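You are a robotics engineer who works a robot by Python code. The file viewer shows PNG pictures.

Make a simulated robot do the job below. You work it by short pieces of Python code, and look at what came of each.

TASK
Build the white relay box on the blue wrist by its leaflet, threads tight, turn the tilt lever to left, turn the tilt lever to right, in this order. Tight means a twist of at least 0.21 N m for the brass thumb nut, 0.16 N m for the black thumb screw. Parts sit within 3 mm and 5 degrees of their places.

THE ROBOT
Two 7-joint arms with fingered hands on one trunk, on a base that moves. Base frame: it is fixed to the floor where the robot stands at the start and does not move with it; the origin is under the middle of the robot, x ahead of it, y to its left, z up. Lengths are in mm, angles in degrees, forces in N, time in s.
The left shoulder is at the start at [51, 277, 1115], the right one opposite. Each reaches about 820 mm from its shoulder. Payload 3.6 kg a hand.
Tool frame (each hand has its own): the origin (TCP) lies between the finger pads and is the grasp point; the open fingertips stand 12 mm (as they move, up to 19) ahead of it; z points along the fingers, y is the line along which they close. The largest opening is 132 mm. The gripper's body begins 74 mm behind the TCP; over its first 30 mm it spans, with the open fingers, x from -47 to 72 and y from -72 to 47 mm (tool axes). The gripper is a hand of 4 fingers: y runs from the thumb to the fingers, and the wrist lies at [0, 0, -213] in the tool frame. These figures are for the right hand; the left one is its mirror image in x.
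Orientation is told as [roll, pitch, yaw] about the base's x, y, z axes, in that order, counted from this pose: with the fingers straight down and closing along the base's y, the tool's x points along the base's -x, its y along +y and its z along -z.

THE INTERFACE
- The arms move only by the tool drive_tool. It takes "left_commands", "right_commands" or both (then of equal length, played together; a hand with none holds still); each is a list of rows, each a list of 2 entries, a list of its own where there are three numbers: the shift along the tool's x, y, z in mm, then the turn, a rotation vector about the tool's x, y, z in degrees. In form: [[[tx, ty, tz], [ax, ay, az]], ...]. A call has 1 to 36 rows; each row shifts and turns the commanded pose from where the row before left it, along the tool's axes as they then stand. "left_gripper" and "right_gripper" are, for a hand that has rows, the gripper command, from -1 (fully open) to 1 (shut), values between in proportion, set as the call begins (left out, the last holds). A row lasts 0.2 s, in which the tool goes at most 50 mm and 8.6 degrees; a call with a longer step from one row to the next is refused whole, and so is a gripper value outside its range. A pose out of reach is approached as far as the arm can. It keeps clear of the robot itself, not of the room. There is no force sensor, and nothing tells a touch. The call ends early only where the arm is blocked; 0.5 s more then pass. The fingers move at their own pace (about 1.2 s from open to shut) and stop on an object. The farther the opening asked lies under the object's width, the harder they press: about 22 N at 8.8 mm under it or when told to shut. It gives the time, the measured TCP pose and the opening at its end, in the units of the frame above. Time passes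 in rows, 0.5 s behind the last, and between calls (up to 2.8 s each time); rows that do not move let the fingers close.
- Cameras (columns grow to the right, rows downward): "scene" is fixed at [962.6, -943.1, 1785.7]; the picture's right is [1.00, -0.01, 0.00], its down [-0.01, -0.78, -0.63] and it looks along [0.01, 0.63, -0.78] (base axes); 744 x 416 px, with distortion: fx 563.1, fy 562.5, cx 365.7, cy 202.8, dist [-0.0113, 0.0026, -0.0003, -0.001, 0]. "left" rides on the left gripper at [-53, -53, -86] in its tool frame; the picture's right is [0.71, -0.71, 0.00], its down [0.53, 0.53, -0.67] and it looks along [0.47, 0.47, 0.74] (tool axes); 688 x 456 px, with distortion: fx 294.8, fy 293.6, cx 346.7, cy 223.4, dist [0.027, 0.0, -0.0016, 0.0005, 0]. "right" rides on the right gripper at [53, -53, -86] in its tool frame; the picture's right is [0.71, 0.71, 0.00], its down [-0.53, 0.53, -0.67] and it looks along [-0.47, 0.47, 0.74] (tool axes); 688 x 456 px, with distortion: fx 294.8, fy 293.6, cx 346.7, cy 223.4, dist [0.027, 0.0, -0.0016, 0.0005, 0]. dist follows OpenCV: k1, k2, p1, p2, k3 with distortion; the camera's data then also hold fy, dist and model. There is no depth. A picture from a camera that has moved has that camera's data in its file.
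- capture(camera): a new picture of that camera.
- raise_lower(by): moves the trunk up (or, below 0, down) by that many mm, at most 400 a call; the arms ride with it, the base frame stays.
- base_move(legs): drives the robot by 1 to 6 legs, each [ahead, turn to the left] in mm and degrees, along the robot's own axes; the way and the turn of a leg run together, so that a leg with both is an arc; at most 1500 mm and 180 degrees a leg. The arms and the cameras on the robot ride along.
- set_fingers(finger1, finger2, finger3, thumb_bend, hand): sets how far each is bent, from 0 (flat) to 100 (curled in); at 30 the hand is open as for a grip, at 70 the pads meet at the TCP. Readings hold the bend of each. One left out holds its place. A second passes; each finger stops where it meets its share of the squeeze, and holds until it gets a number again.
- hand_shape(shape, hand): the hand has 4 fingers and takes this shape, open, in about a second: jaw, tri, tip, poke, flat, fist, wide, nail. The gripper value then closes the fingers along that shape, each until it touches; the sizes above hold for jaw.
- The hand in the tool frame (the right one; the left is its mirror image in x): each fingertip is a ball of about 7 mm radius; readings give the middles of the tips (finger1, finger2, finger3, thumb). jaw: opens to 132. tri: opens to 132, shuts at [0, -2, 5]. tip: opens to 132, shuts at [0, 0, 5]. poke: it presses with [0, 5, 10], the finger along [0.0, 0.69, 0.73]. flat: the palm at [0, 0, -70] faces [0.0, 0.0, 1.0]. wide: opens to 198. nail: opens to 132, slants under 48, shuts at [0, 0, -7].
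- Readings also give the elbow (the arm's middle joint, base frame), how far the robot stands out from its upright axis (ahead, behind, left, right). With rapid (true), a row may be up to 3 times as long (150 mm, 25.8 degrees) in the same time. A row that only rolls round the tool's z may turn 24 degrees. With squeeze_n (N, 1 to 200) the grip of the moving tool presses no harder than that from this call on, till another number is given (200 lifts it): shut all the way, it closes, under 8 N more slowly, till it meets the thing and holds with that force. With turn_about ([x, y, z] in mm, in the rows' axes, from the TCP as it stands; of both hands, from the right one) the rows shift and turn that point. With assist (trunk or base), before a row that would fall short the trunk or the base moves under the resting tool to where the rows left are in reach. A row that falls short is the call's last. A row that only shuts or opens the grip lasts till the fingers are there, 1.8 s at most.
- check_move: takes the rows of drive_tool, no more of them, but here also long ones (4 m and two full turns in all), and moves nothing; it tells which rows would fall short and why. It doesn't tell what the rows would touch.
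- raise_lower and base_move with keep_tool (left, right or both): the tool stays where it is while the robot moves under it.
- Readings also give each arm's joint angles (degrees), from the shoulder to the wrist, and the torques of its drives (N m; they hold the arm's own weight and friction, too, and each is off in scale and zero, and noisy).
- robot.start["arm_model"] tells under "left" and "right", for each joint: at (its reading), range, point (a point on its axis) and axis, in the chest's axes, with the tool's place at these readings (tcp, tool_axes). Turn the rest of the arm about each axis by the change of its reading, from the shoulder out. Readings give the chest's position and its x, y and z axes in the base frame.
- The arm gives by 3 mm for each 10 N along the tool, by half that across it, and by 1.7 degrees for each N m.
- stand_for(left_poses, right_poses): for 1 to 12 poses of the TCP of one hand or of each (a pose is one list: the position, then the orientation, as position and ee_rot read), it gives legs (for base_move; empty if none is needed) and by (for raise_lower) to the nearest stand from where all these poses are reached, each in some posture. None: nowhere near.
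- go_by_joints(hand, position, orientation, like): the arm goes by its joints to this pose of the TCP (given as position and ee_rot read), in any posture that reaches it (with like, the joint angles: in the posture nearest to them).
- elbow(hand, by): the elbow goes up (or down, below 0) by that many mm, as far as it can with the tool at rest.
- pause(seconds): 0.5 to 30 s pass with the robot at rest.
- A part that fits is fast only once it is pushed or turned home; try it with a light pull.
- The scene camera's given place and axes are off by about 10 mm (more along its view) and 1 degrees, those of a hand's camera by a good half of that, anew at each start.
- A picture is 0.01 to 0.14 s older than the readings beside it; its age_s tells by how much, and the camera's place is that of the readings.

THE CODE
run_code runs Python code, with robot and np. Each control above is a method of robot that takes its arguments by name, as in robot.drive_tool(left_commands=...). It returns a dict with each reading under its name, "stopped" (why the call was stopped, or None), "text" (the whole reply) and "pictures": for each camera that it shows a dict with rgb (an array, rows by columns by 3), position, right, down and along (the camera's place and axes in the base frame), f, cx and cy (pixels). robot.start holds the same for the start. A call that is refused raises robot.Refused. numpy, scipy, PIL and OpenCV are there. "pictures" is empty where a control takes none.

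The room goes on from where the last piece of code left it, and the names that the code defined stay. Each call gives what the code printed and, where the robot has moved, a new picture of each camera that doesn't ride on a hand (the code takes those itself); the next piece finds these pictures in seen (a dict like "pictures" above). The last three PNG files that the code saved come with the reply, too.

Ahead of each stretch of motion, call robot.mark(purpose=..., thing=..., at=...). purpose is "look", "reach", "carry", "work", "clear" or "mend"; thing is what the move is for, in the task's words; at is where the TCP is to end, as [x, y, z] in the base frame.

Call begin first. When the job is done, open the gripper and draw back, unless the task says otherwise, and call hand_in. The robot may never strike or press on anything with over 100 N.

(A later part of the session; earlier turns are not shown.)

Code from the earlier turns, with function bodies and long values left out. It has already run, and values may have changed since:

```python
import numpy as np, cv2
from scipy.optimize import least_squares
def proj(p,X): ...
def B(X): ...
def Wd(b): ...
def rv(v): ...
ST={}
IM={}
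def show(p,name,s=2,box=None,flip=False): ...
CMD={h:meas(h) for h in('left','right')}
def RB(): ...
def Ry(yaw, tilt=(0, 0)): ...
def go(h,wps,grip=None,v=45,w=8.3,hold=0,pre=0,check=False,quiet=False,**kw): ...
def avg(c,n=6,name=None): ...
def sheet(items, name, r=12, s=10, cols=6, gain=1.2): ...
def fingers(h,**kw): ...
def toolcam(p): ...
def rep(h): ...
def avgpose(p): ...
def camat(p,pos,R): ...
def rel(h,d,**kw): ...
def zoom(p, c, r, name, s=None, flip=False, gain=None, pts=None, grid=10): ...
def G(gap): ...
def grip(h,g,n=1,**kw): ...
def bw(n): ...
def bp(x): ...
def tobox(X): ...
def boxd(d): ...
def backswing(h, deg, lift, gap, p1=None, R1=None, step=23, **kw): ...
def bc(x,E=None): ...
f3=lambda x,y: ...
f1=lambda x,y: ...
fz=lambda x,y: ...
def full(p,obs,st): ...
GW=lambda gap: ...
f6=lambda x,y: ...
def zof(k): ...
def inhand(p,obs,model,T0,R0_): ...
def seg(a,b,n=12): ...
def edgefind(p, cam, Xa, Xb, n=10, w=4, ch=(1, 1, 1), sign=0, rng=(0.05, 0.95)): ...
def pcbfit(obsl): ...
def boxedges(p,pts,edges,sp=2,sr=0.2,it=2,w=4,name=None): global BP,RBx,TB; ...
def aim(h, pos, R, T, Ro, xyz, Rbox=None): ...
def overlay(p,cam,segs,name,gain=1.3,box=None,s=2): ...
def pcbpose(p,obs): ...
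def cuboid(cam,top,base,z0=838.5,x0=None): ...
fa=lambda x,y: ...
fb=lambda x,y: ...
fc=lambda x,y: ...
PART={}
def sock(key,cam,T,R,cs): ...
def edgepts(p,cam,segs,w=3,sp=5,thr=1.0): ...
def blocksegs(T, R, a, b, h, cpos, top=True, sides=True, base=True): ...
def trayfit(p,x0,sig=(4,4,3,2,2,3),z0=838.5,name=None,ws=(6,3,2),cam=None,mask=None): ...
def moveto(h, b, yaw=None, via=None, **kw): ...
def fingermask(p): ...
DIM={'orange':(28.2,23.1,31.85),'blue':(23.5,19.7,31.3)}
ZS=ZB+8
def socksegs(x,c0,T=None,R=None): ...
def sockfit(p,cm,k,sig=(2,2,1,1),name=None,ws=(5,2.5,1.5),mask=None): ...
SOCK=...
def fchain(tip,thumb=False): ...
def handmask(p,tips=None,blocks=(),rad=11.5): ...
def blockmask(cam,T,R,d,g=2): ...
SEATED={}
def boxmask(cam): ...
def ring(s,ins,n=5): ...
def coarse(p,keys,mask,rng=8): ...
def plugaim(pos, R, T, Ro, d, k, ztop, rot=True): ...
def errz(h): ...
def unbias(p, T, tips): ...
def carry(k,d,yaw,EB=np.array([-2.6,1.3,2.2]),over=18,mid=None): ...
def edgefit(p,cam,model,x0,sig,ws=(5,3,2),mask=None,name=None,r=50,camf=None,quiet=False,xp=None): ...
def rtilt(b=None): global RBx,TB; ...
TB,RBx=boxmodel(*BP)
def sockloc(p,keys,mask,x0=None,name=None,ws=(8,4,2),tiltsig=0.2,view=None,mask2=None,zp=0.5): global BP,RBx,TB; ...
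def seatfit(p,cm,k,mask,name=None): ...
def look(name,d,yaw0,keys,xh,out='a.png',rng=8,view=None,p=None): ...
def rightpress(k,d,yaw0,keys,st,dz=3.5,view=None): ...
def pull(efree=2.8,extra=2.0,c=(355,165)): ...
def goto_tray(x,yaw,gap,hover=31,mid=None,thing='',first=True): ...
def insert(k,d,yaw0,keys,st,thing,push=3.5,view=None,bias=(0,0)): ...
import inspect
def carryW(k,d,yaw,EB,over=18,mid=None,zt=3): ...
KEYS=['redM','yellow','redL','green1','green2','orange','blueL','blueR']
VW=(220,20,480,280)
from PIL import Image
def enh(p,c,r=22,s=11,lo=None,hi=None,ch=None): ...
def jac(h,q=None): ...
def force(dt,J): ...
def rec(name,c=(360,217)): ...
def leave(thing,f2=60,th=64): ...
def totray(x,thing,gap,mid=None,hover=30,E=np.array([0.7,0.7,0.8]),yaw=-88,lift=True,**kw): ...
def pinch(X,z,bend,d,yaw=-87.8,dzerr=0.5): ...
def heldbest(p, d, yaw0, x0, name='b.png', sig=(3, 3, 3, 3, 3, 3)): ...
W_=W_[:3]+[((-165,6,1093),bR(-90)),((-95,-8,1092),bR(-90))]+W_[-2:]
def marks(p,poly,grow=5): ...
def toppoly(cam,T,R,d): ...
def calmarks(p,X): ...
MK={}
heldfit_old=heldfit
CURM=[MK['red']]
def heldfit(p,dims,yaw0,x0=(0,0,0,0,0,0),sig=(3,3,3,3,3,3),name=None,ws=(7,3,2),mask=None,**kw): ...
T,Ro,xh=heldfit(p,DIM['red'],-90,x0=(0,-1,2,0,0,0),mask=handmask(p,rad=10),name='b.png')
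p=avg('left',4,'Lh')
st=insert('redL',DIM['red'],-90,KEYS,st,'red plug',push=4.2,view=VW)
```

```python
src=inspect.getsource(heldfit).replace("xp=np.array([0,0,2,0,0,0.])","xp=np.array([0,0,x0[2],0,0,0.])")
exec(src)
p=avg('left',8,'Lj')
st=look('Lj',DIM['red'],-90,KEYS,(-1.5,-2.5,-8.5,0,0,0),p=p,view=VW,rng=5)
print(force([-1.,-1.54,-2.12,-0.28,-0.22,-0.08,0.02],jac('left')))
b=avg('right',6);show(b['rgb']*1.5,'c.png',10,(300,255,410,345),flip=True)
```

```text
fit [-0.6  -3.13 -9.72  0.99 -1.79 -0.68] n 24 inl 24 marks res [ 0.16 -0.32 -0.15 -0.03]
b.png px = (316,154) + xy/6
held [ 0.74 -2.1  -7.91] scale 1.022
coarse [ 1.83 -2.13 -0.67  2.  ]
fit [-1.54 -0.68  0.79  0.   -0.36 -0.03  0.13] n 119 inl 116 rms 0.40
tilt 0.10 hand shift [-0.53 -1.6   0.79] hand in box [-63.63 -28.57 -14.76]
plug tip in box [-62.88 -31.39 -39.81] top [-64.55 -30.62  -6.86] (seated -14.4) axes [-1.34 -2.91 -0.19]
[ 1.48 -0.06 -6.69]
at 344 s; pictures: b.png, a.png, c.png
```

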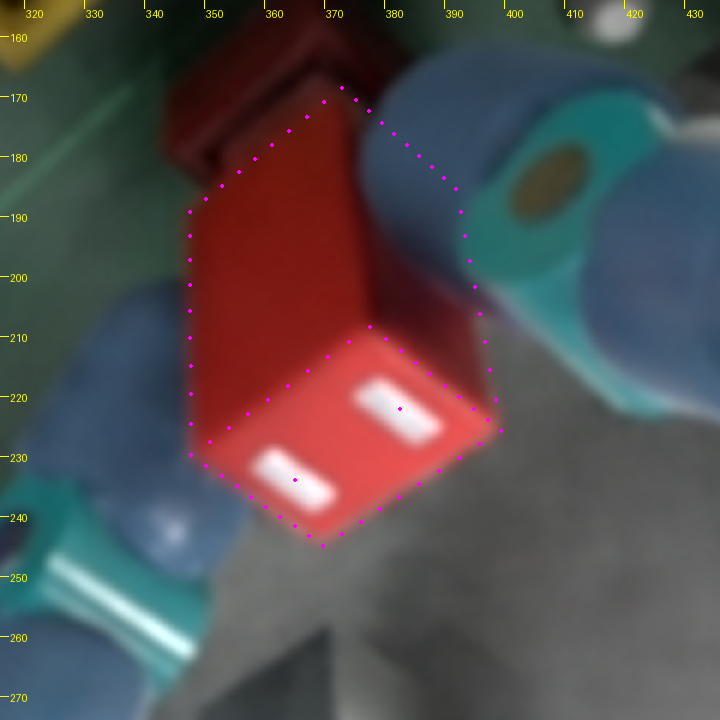

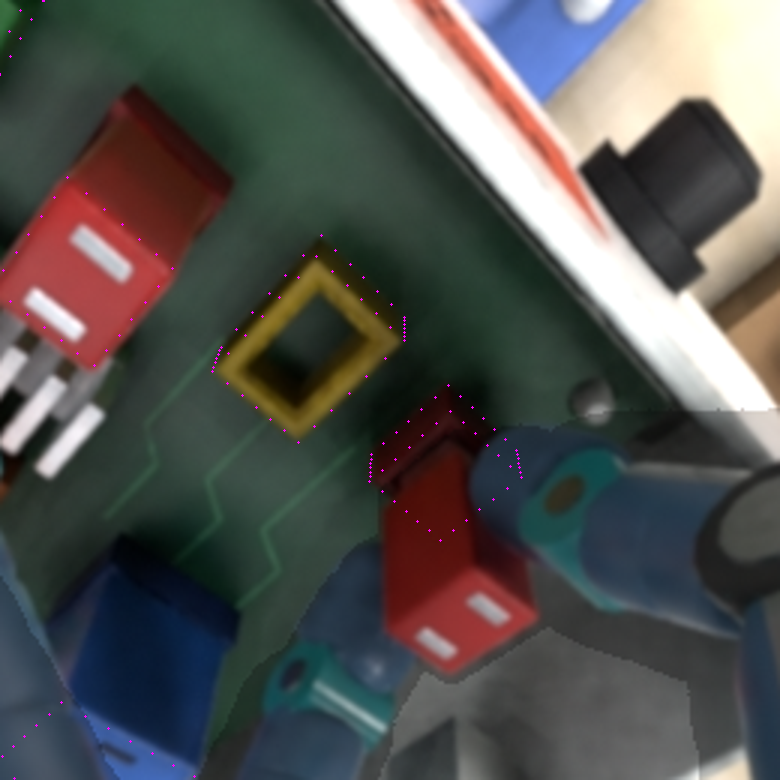

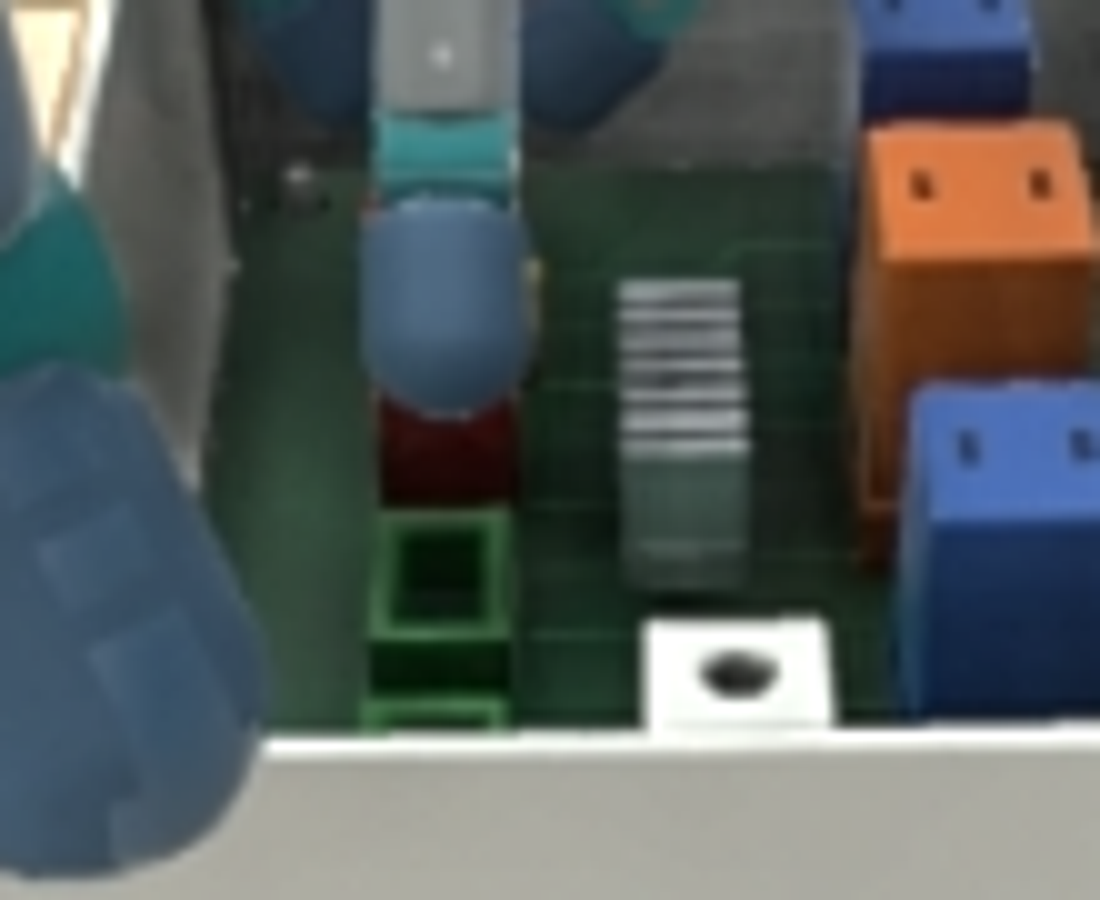

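```python
pos,R=st[0],st[1];cm=camat(p,pos,R)
p=avg('left',24,'Lj')
def gridimg(p,cm,c,z,half=12,s=36,lo=2,hi=10):
    g=(np.arange(2*half*s)+.5)/s-half;Xg,Yg=np.meshgrid(c[0]+g,c[1]-g);P=TB+np.c_[Xg.ravel(),Yg.ravel(),np.full(Xg.size,z)]@RBx.T;U=proj(cm,P).astype(np.float32)
    a=cv2.remap(np.sqrt(np.asarray(p['rgb'],np.float32).clip(0)),U[:,0].reshape(Xg.shape),U[:,1].reshape(Xg.shape),cv2.INTER_CUBIC);a=((a-lo)/(hi-lo)*255).clip(0,255).astype(np.uint8).copy()
    for k in range(-half,half+1,2):
        for m in range(-half,half+1,2): cv2.circle(a,((k+half)*s,(m+half)*s),2 if (k or m) else 5,(255,255,255),-1)
    return a
a1=gridimg(p,cm,SOCK['redL'],ZS,s=28);a2=gridimg(p,cm,SOCK['yellow'],ZS,s=28,hi=14)
Image.fromarray(np.hstack([a1,a2])).save('a.png')
```

```text
at 344 s; pictures: a.png
```

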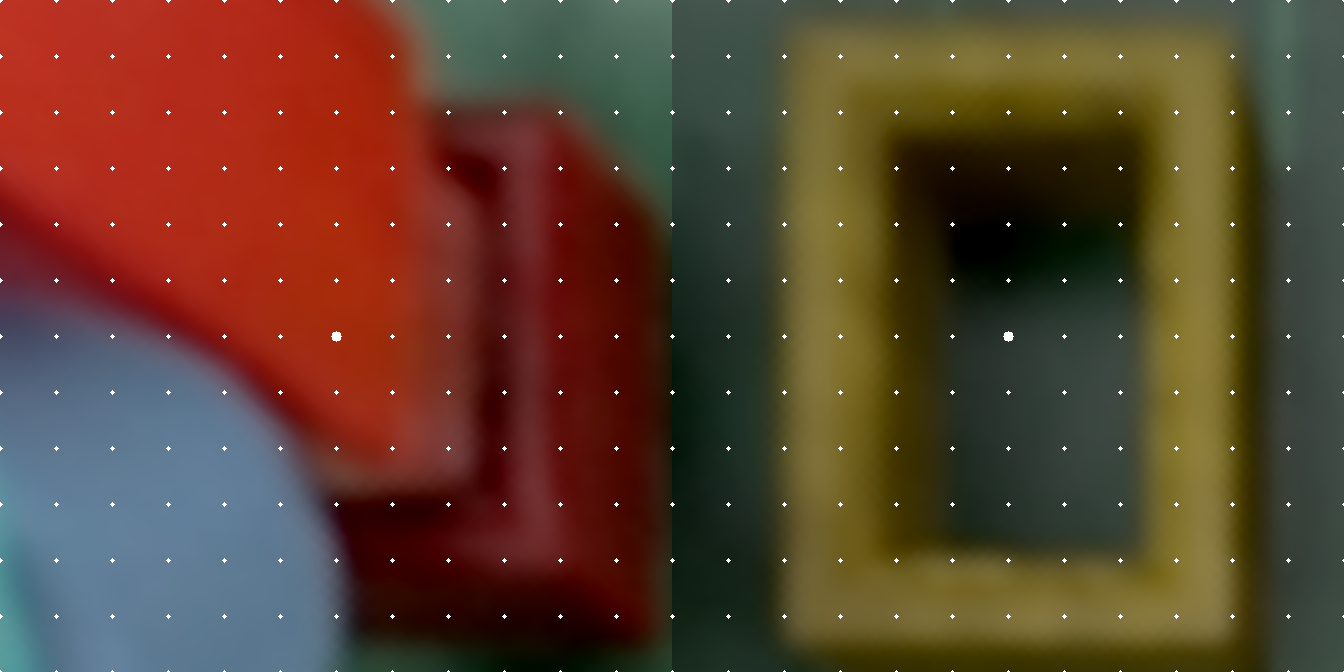

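```python
robot.mark(purpose='mend',thing='red plug',at=[float(v) for v in bw([*SOCK['redL'][:2],-4])])
r=rel('left',boxd([0.4,-0.2,2.2]),v=4,quiet=True)
fingers('left',finger2=62.5,thumb_bend=63)
r=rel('left',boxd([0,-1.0,9.0]),v=5)
rtilt();p=avg('left',8,'Lm')
T,Ro,xh=heldfit(p,DIM['red'],-90,x0=(0,-1,1.5,0,0,0),mask=handmask(p,rad=10),name='b.png')
mk2=handmask(p,blocks=[(T,Ro,(12.2,14.9,28))]);mk=mk2|boxmask(camat(p,*avgpose(p)))
pos,R=sockloc(p,KEYS,mk,x0=coarse(p,KEYS,mk,5),ws=(4,2,1.5),name='a.png',view=VW,mask2=mk2)
c=np.array(toolcam(p)['position'])
for k in(1,1.025):
    Tk=c+(T-c)*k;print(k,Tk,'top',tobox(pos+R@Tk),'tip',tobox(pos+R@(Tk+Ro@[0,0,-33])))
```

```text
left joints allow a turn about the tool's z of: [100.0, -260.0]
left bend [6.0, 63.0, 0.0, 63.0] tips [[-94.1, 0.0, -8.3], [0.1, 18.3, 5.6], [98.3, -0.2, -11.9], [0.0, -17.6, 4.3]] gap 82.0
left joints allow a turn about the tool's z of: [100.0, -260.0]
left B [ -62.09  -17.28 1030.65] yaw -88.9 err [0.74 0.18 1.6 ] rot [0.23 0.16 0.21] read [ 0.6 -0.   2.4] gap 82.0 q [  73.   35.  -83.  123. -107.   82.  -76.]
right cam: tilt -0.12 match 0.98 res [ 0.1 -0. ]
fit [-0.3  -1.94 -0.82  0.22 -1.62 -1.08] n 36 inl 36 marks res [ 0.15 -0.23 -0.09  0.09]
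b.png px = (304,142) + xy/6
coarse [ 1.94 -2.14 -0.67  2.  ]
fit [-1.81 -0.51  0.69  0.05 -0.33  0.03  0.11] n 123 inl 123 rms 0.36
tilt -0.01 hand shift [-0.83 -1.69  0.69] hand in box [-63.29 -30.36  -5.55]
1 [-0.3  -1.94 -0.82] top [-63.03 -32.3   -4.71] tip [-61.52 -32.62 -37.67]
1.025 [ 1.2  -0.76  1.42] top [-64.47 -31.11  -6.98] tip [-62.96 -31.42 -39.95]
at 347 s; pictures: scene, b.png, a.png
```

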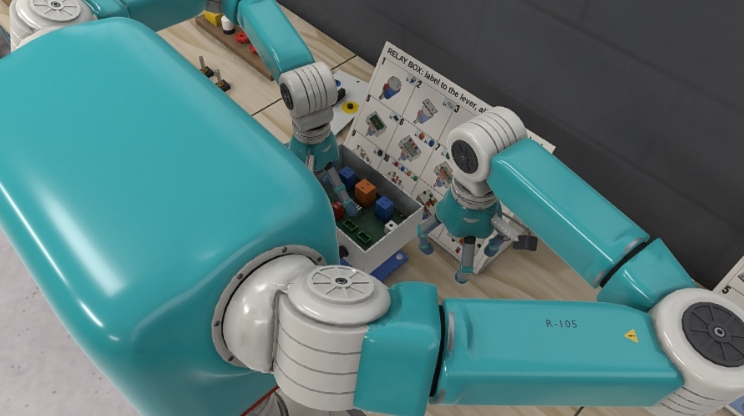

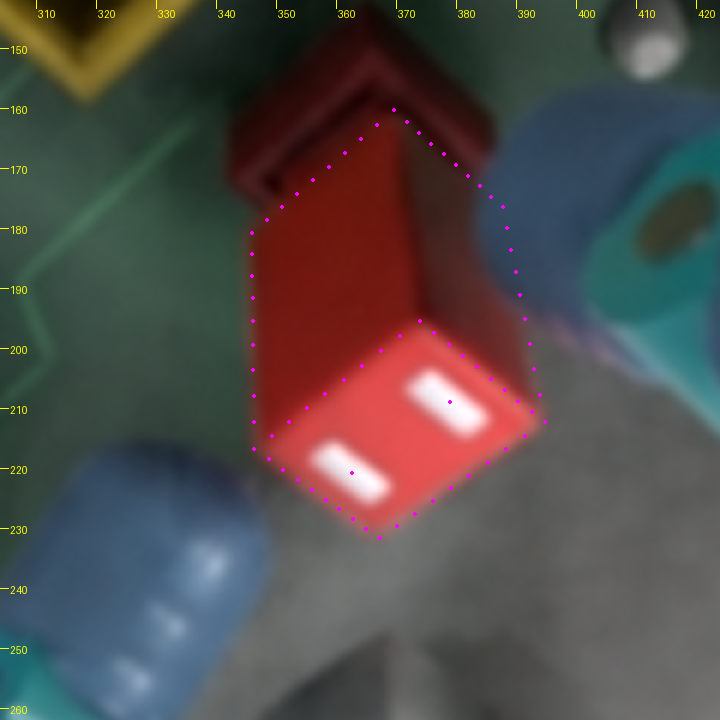

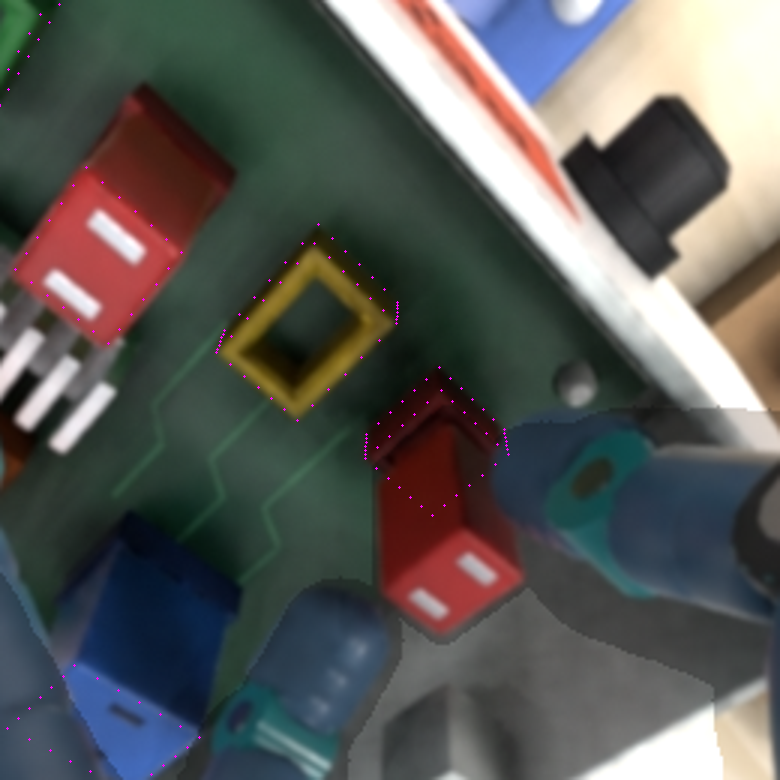

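```python
r=rel('left',boxd([-0.8,-0.6,0.8]),v=4,quiet=True)
r=grip('left',1,squeeze_n=12);rep('left')
st=look('Lm2',DIM['red'],-90,KEYS,xh,rng=5,view=VW)
```

```text
left joints allow a turn about the tool's z of: [100.0, -260.0]
left t 349.4 gap 13.5 [16.0, 67.0, 16.0, 66.0] [[-86.0, -0.3, -1.3], [0.6, 13.5, 5.8], [87.2, -0.2, -2.0], [-0.5, -11.2, 5.0]]
left B [ -63.37  -18.07 1031.27] yaw -88.9 err [0.24 0.01 1.42] rot [0.27 0.09 0.26] read [0.8 0.6 1.3] gap 13.5 q [  73.   35.  -83.  123. -107.   82.  -76.]
right cam: tilt -0.13 match 0.99 res [ 0.2 -0. ]
fit [-1.17  0.65 -0.55  4.7  -1.81 -0.96] n 20 inl 20 marks res [ 0.   -0.21 -0.08  0.03]
b.png px = (301,130) + xy/6
held [0.31 1.9  1.71] scale 1.025
coarse [ 1.92 -1.41  0.02 -0.  ]
fit [-1.35 -0.49  0.39  0.13 -0.28  0.01  0.06] n 120 inl 120 rms 0.38
tilt -0.07 hand shift [-0.54 -1.33  0.39] hand in box [-64.15 -30.77  -5.16]
plug tip in box [-62.84 -31.73 -39.72] top [-64.41 -28.87  -6.88] (seated -14.4) axes [-4.98 -2.72  0.12]
at 349 s; pictures: scene, b.png, a.png
```

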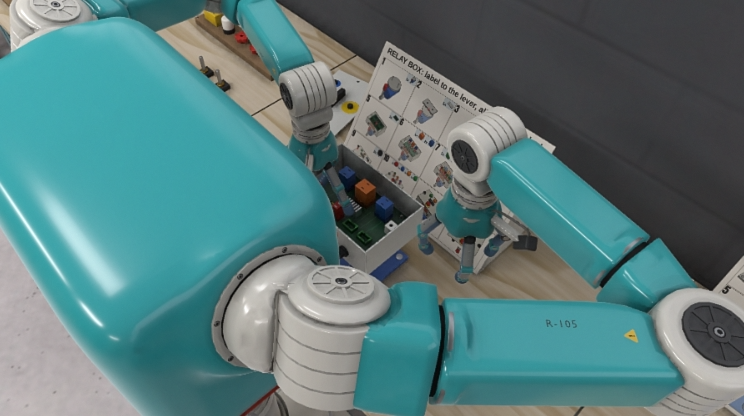

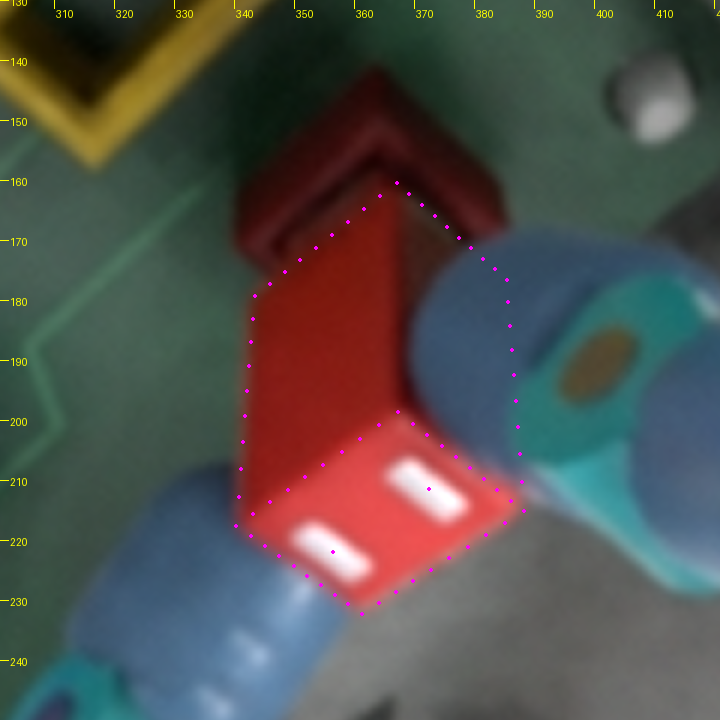

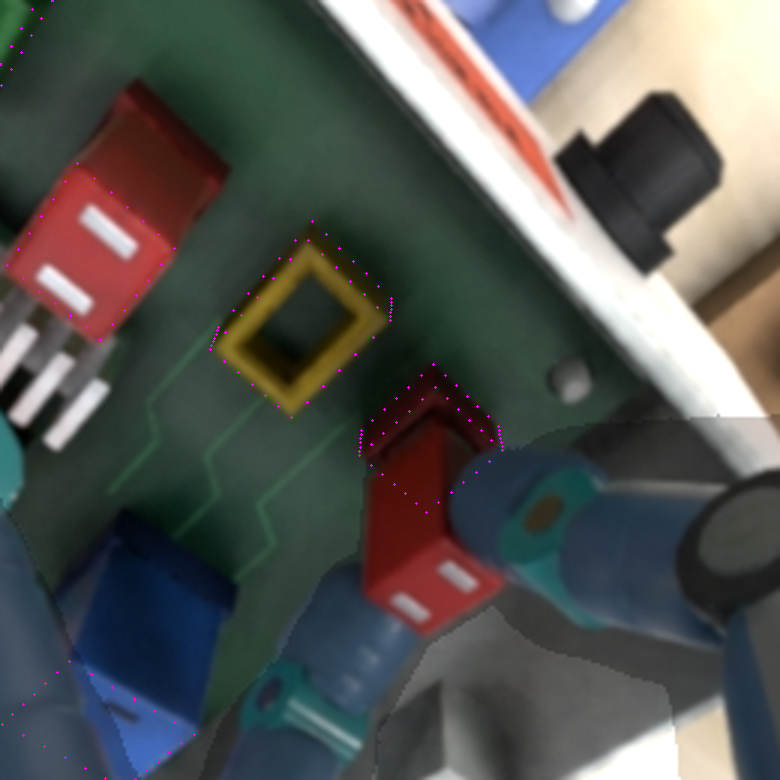

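```python
robot.mark(purpose='work',thing='red plug',at=[float(v) for v in bw([*SOCK['redL'][:2],-12])])
c0=B(CMD['left'][0]);t0=np.array(ST['left_joint torques']);e=np.array([1.2,-1.8])
r=go('left',[(c0+boxd([*e,-1.0]),None,3),(c0+boxd([e[0]-0.6,e[1],-13.0]),None,3.5)])
print('force',force(np.array(ST['left_joint torques'])-t0,jac('left')),ST['left_fingertips'])
st=look('Lj',DIM['red'],-90,KEYS,(0,0,0,0,0,0),rng=5,view=VW)
Image.fromarray(np.hstack([enh(IM[k],(364,165),r=26,s=9,lo=2,hi=10) for k in('Lj2','Lj')])).save('c.png')
```

```text
left joints allow a turn about the tool's z of: [100.0, -260.0]
left B [ -61.71  -19.68 1023.76] yaw -89.0 err [1.23 0.18 6.9 ] rot [0.38 0.02 0.08] read [1.4 0.7 7.3] gap 15.2 q [  72.   34.  -84.  123. -108.   82.  -76.]
force [ -0.9   -0.08 -11.84] [[-79.7, 0.1, 2.9], [0.0, 13.1, 4.1], [74.9, 0.8, 4.6], [0.5, -11.0, 4.3]]
right cam: tilt -0.16 match 0.96 res [ 0.4 -0. ]
fit [-0.49  1.08 -1.56  0.62 -0.04 -1.  ] n 22 inl 22 marks res [ 0.06 -0.07 -0.05 -0.05]
b.png px = (300,139) + xy/6
held [ 0.36  1.8  -0.29] scale 1.014
coarse [ 1.72 -2.14 -0.67  2.  ]
fit [-1.94 -0.73  0.32  0.2  -0.24  0.2   0.02] n 110 inl 110 rms 0.34
tilt -0.14 hand shift [-0.76 -1.93  0.32] hand in box [-62.64 -33.03 -12.68]
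plug tip in box [-62.45 -31.65 -45.39] top [-62.97 -31.22 -12.4 ] (seated -14.4) axes [-0.75 -0.9   0.2 ]
at 351 s; pictures: scene, b.png, a.png, c.png
```

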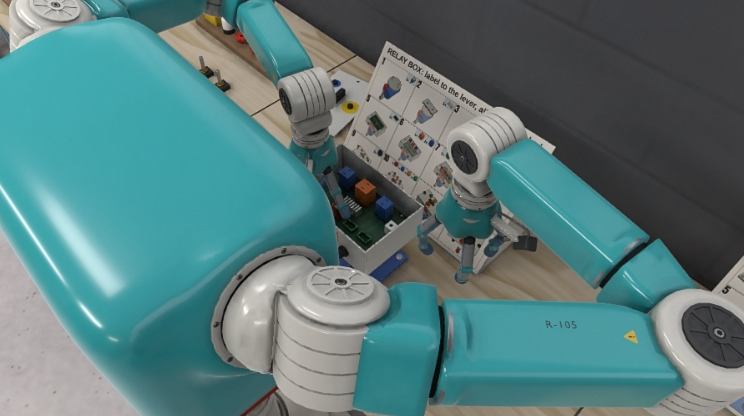

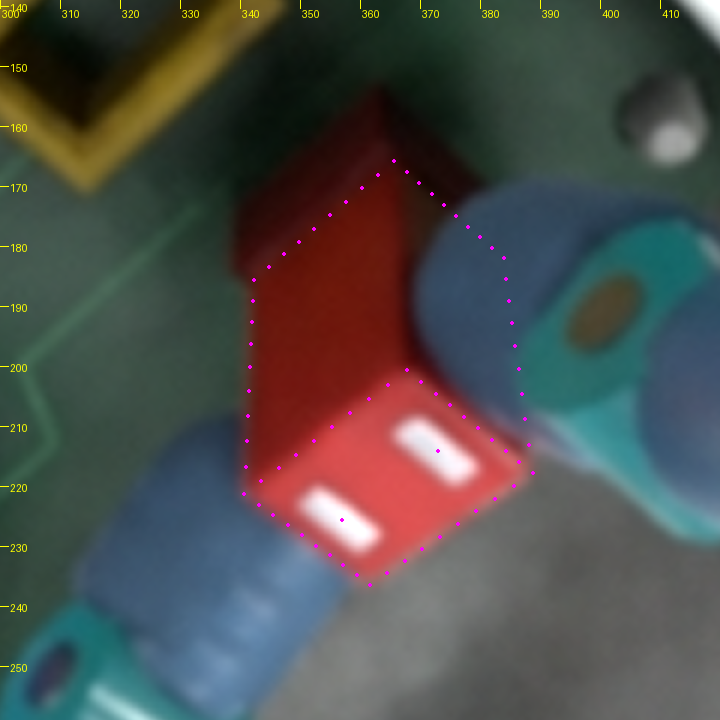

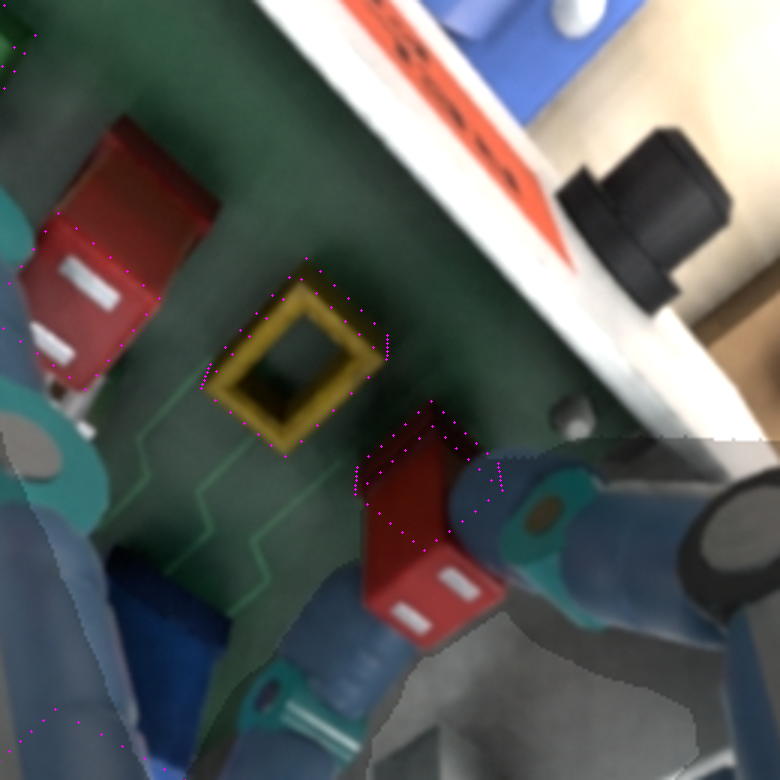

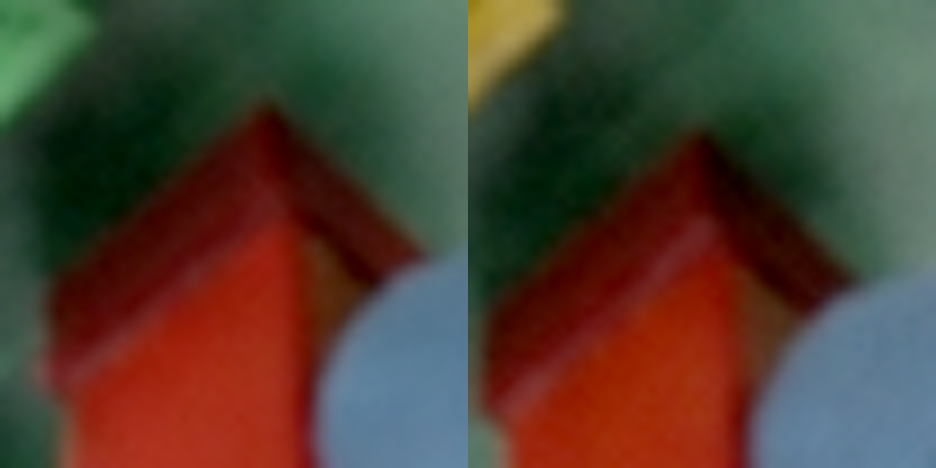

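```python
r=rel('left',boxd([-0.3,0.4,-2.5]),v=3)
pa=rec('Lj3');rtilt()
print('force',force(np.array(ST['left_joint torques'])-t0,jac('left')))
def lightpull(efree=2.1,c=(364,188),dx=0.7):
    pa=avg('left',6,'Lpa');e=errz('left')
    r=rel('left',boxd([dx,0,(e-efree)*1.35+1.9]),v=5);print('err z %.1f'%errz('left'),'force',force(np.array(ST['left_joint torques'])-t0,jac('left')).round(1));pb=avg('left',6,'Lpb')
    sheet([('press',pa,c),('pull',pb,c)],'b.png',r=50,s=6,cols=2)
    return pa,pb
pa,pb=lightpull()
Image.fromarray(np.hstack([enh(IM[k],(364,165),r=26,s=9,lo=2,hi=10) for k in('Lj','Lpa','Lpb')])).save('c.png')
```

```text
left joints allow a turn about the tool's z of: [100.0, -260.0]
left B [ -62.54  -19.13 1022.54] yaw -89.0 err [0.7  0.34 8.19] rot [ 0.46 -0.06  0.11] read [0.1 0.5 8.4] gap 15.8 q [  72.   34.  -84.  123. -108.   82.  -76.]
Lj3 z 1022.54 cmd 1014.35 err 8.32 [ 6.89  3.85  1.59  0.28 -0.17  0.18 -0.12] [358.41 215.07]
right cam: tilt -0.17 match 0.97 res [ 0.5 -0. ]
force [ -0.68   1.1  -19.48]
left joints allow a turn about the tool's z of: [100.0, -260.0]
left B [ -62.98  -20.12 1025.9 ] yaw -88.9 err [-0.41 -0.67  1.25] rot [0.21 0.14 0.21] read [-0.3 -0.2  1. ] gap 14.6 q [  72.   35.  -84.  123. -108.   82.  -76.]
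err z 1.2 force [-1.7  0.1  1.9]
at 352 s; pictures: scene, b.png, c.png
```

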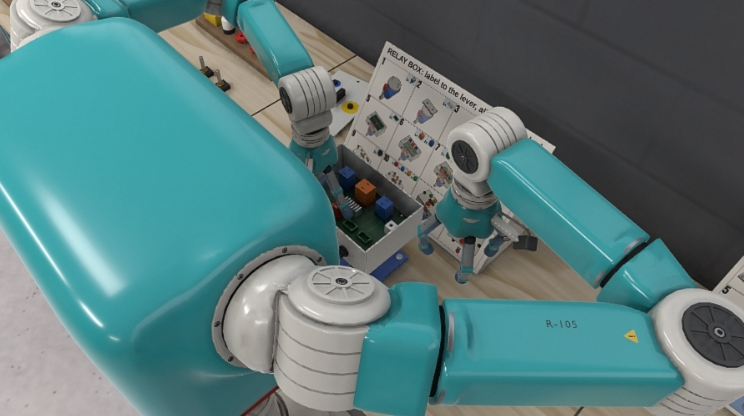

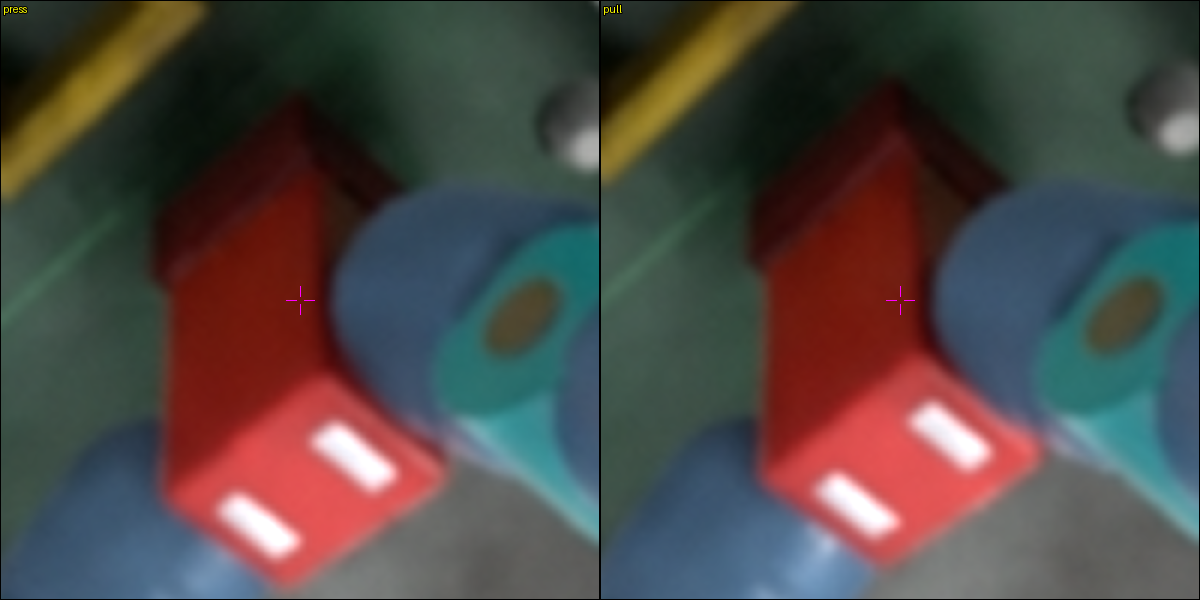

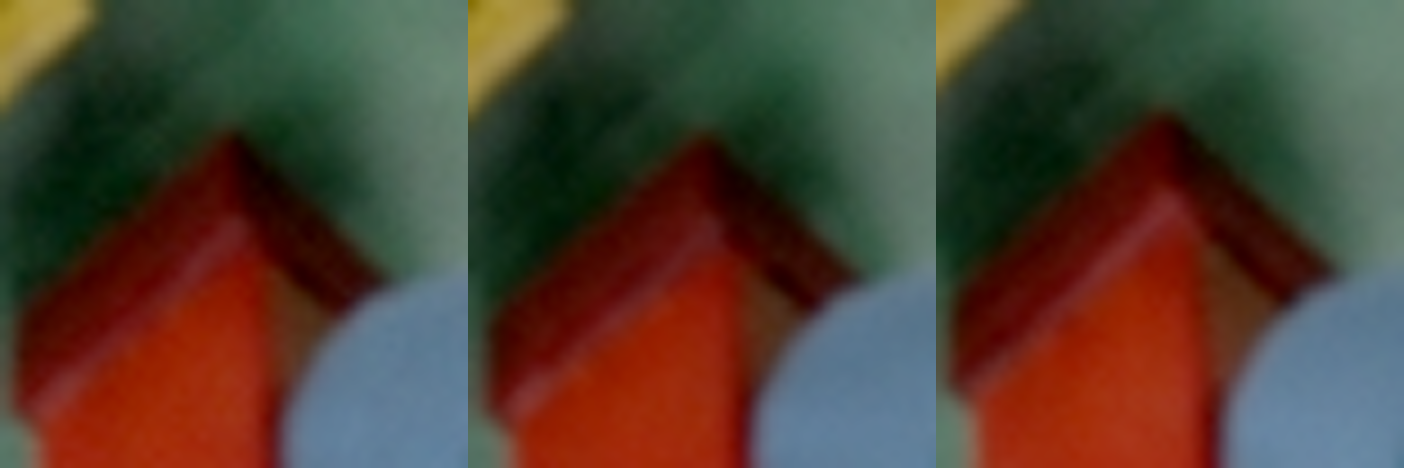

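```python
SEATED['redL']=DIM['red'];DIM['yellow']=(12.6,19.8,24.8)
leave('red plug',f2=61,th=64.5)
X=totray(PART['yellow'],'yellow plug',34,mid=[((-125,-2,1086),-88),((-232,16,1066),-88),((-240,8,985),-88),((-230,-2,935),-88)],hover=24,E=np.array([0.5,0.5,1.8])) if False else None
x=PART['yellow'];c0=B(CMD['left'][0])
go('left',[(c0+boxd([0,0.8,8]),None,8),(c0+boxd([0,4,48]),None,40)],quiet=True);IM['Lafter']=avg('left',4);IM['tipsafter']=ST['left_fingertips']
robot.mark(purpose='reach',thing='yellow plug',at=[float(v) for v in Wd((x[0],x[1],865.5))])
W_=[((-130,0,1086),-88),((-230,16,1066),-88),((-240,8,985),-88),((-230,-2,932),-88,40),((-208,-5,902),-88,38),((-191.3,-5.2,891),-88,22)]
r=go('left',W_,grip=G(35));p=avg('left',4,'Lt');print(ST['left_bend'],ST['left_fingertips'])
show(p['rgb']*1.3,'a.png',2)
X=trayfit(p,x,sig=(3,3,2,.4,.4,.8),name='c.png',mask=handmask(p),ws=(5,3,2))
MK['yellow']=calmarks(p,X)
show(IM['Lafter']['rgb']*1.6,'b.png',3,(200,20,500,300))
```

```text
left bend [17.0, 61.0, 27.0, 64.0] tips [[-85.0, -0.2, -0.6], [0.3, 22.8, 5.2], [74.9, 0.8, 4.6], [-0.1, -16.6, 4.0]] gap 71.4
left joints allow a turn about the tool's z of: [90.0, -250.0]
left joints allow a turn about the tool's z of: [120.0, -310.0]
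left B [-190.21   -4.62  892.38] yaw -88.1 err [1.09 0.58 1.38] rot [ 0.29  0.12 -0.1 ] read [0.7 0.4 1.7] gap 34.8 q [  52.   50.  -89.  116. -126.   70.  -94.]
[6.0, 60.0, 6.0, 60.0] [[-93.5, 0.4, -7.8], [0.3, 23.8, 5.2], [95.0, -0.2, -8.1], [-0.5, -24.2, 5.1]]
fit [-189.62   -4.37    1.91   12.54   20.16   24.98] n 43 inl 38 rms 0.26
c.png px = (313,115) + xy/8
marks [[372.9 169.3]
 [355.1 183.7]] [[-0.21 -5.67]
 [-0.26  5.8 ]]
at 357 s; pictures: scene, a.png, c.png, b.png
```

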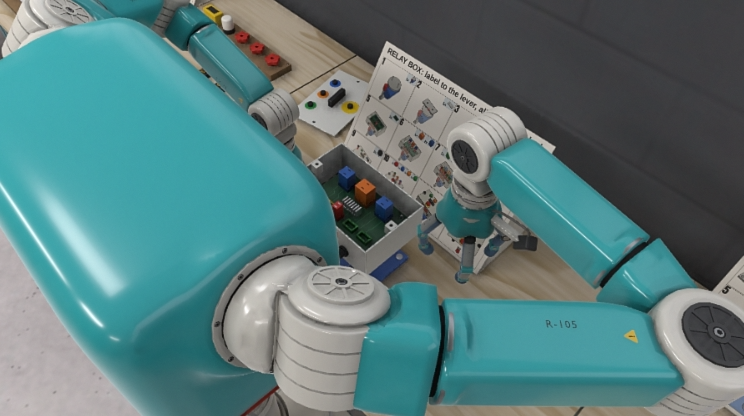

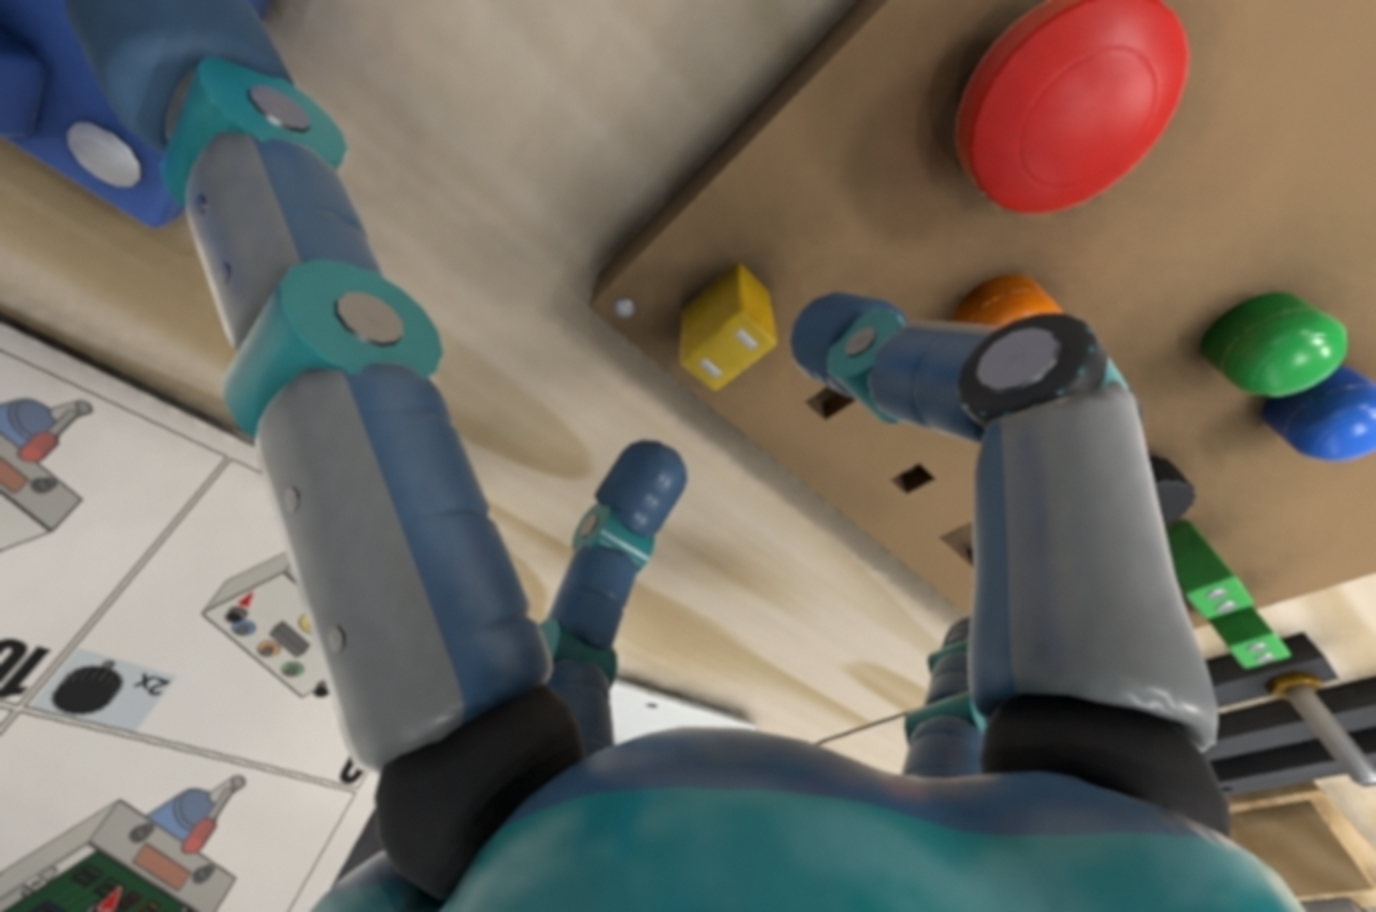

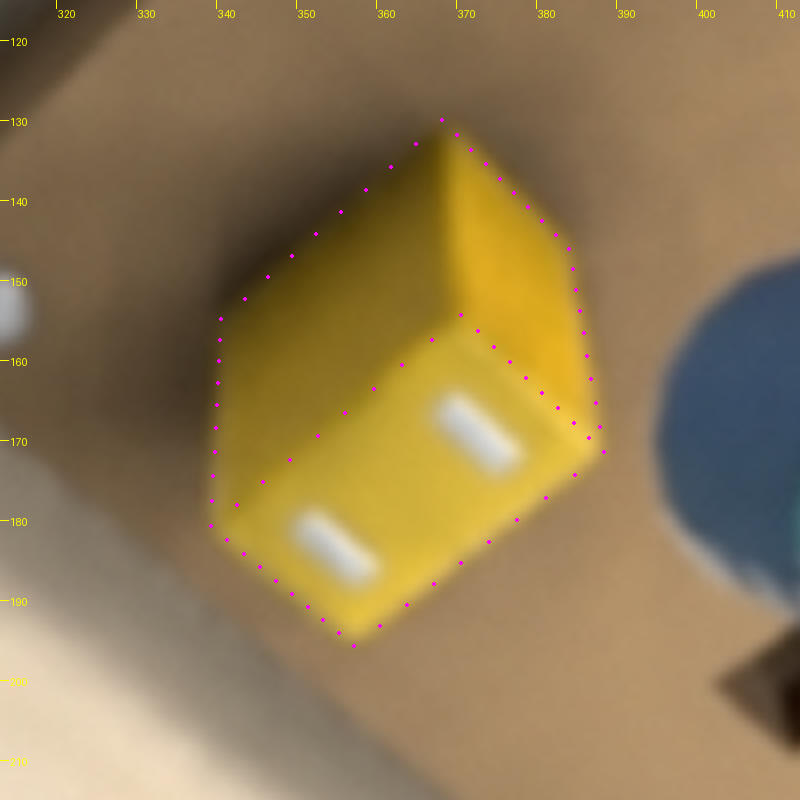

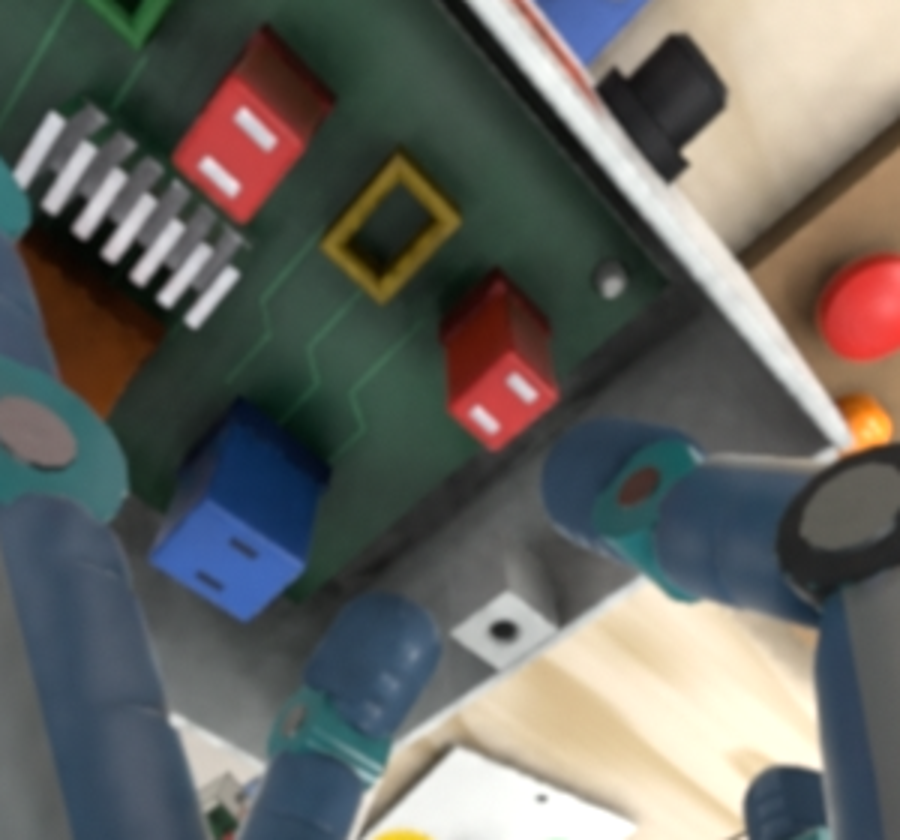

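```python
def pinch2(X,z,d,key,yaw=-88,dzerr=0.7,raise_=True):
    CURM[0]=MK[key]
    r=moveto('left',(X[0]-0.3,X[1]-0.2,z-dzerr),yaw,v=14)
    grip('left',1,squeeze_n=12)
    if raise_: fingers('left',finger1=0,finger3=0)
    rep('left');p=avg('left',4,'Lg')
    T,Ro,xh=heldfit(p,d,-90,x0=(-1,-0.5,1,0,0,0),mask=handmask(p,rad=10),name='b.png');print(unbias(p,T,ST['left_fingertips']))
    show(p['rgb']*1.3,'a.png',2);return xh
DIM['yellow']=(12.4,19.9,24.9)
xh=pinch2(X,866.6,DIM['yellow'],'yellow')
```

```text
left joints allow a turn about the tool's z of: [120.0, -310.0]
left B [-191.09   -4.81  866.56] yaw -88.1 err [-0.07  0.34  2.04] rot [ 0.53  0.25 -0.19] read [-0.6  1.   2.7] gap 34.8 q [  50.   48.  -90.  112. -128.   67.  -95.]
left t 359.5 gap 17.9 [16.0, 66.0, 14.0, 65.0] [[-87.2, 0.3, -1.9], [0.3, 15.2, 5.2], [87.6, 0.0, -2.2], [0.5, -13.3, 5.4]]
left bend [7.0, 66.0, 9.0, 65.0] tips [[-95.0, 0.5, -7.9], [0.3, 15.2, 5.2], [92.3, 0.3, -6.3], [0.5, -13.3, 5.4]] gap 81.5
left B [-191.03   -4.11  865.63] yaw -88.1 err [-0.02  1.04  1.12] rot [ 0.59  0.28 -0.17] read [0.4 1.1 2. ] gap 81.5 q [  50.   48.  -90.  112. -128.   67.  -96.]
fit [-0.45  0.74  0.98  0.81 -0.76  0.3 ] n 26 inl 25 marks res [ 0.01 -0.03 -0.12 -0.06]
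b.png px = (300,135) + xy/6
(array([0.7 , 1.7 , 2.74]), np.float64(1.0192074288448945))
at 360 s; pictures: scene, b.png, a.png
```

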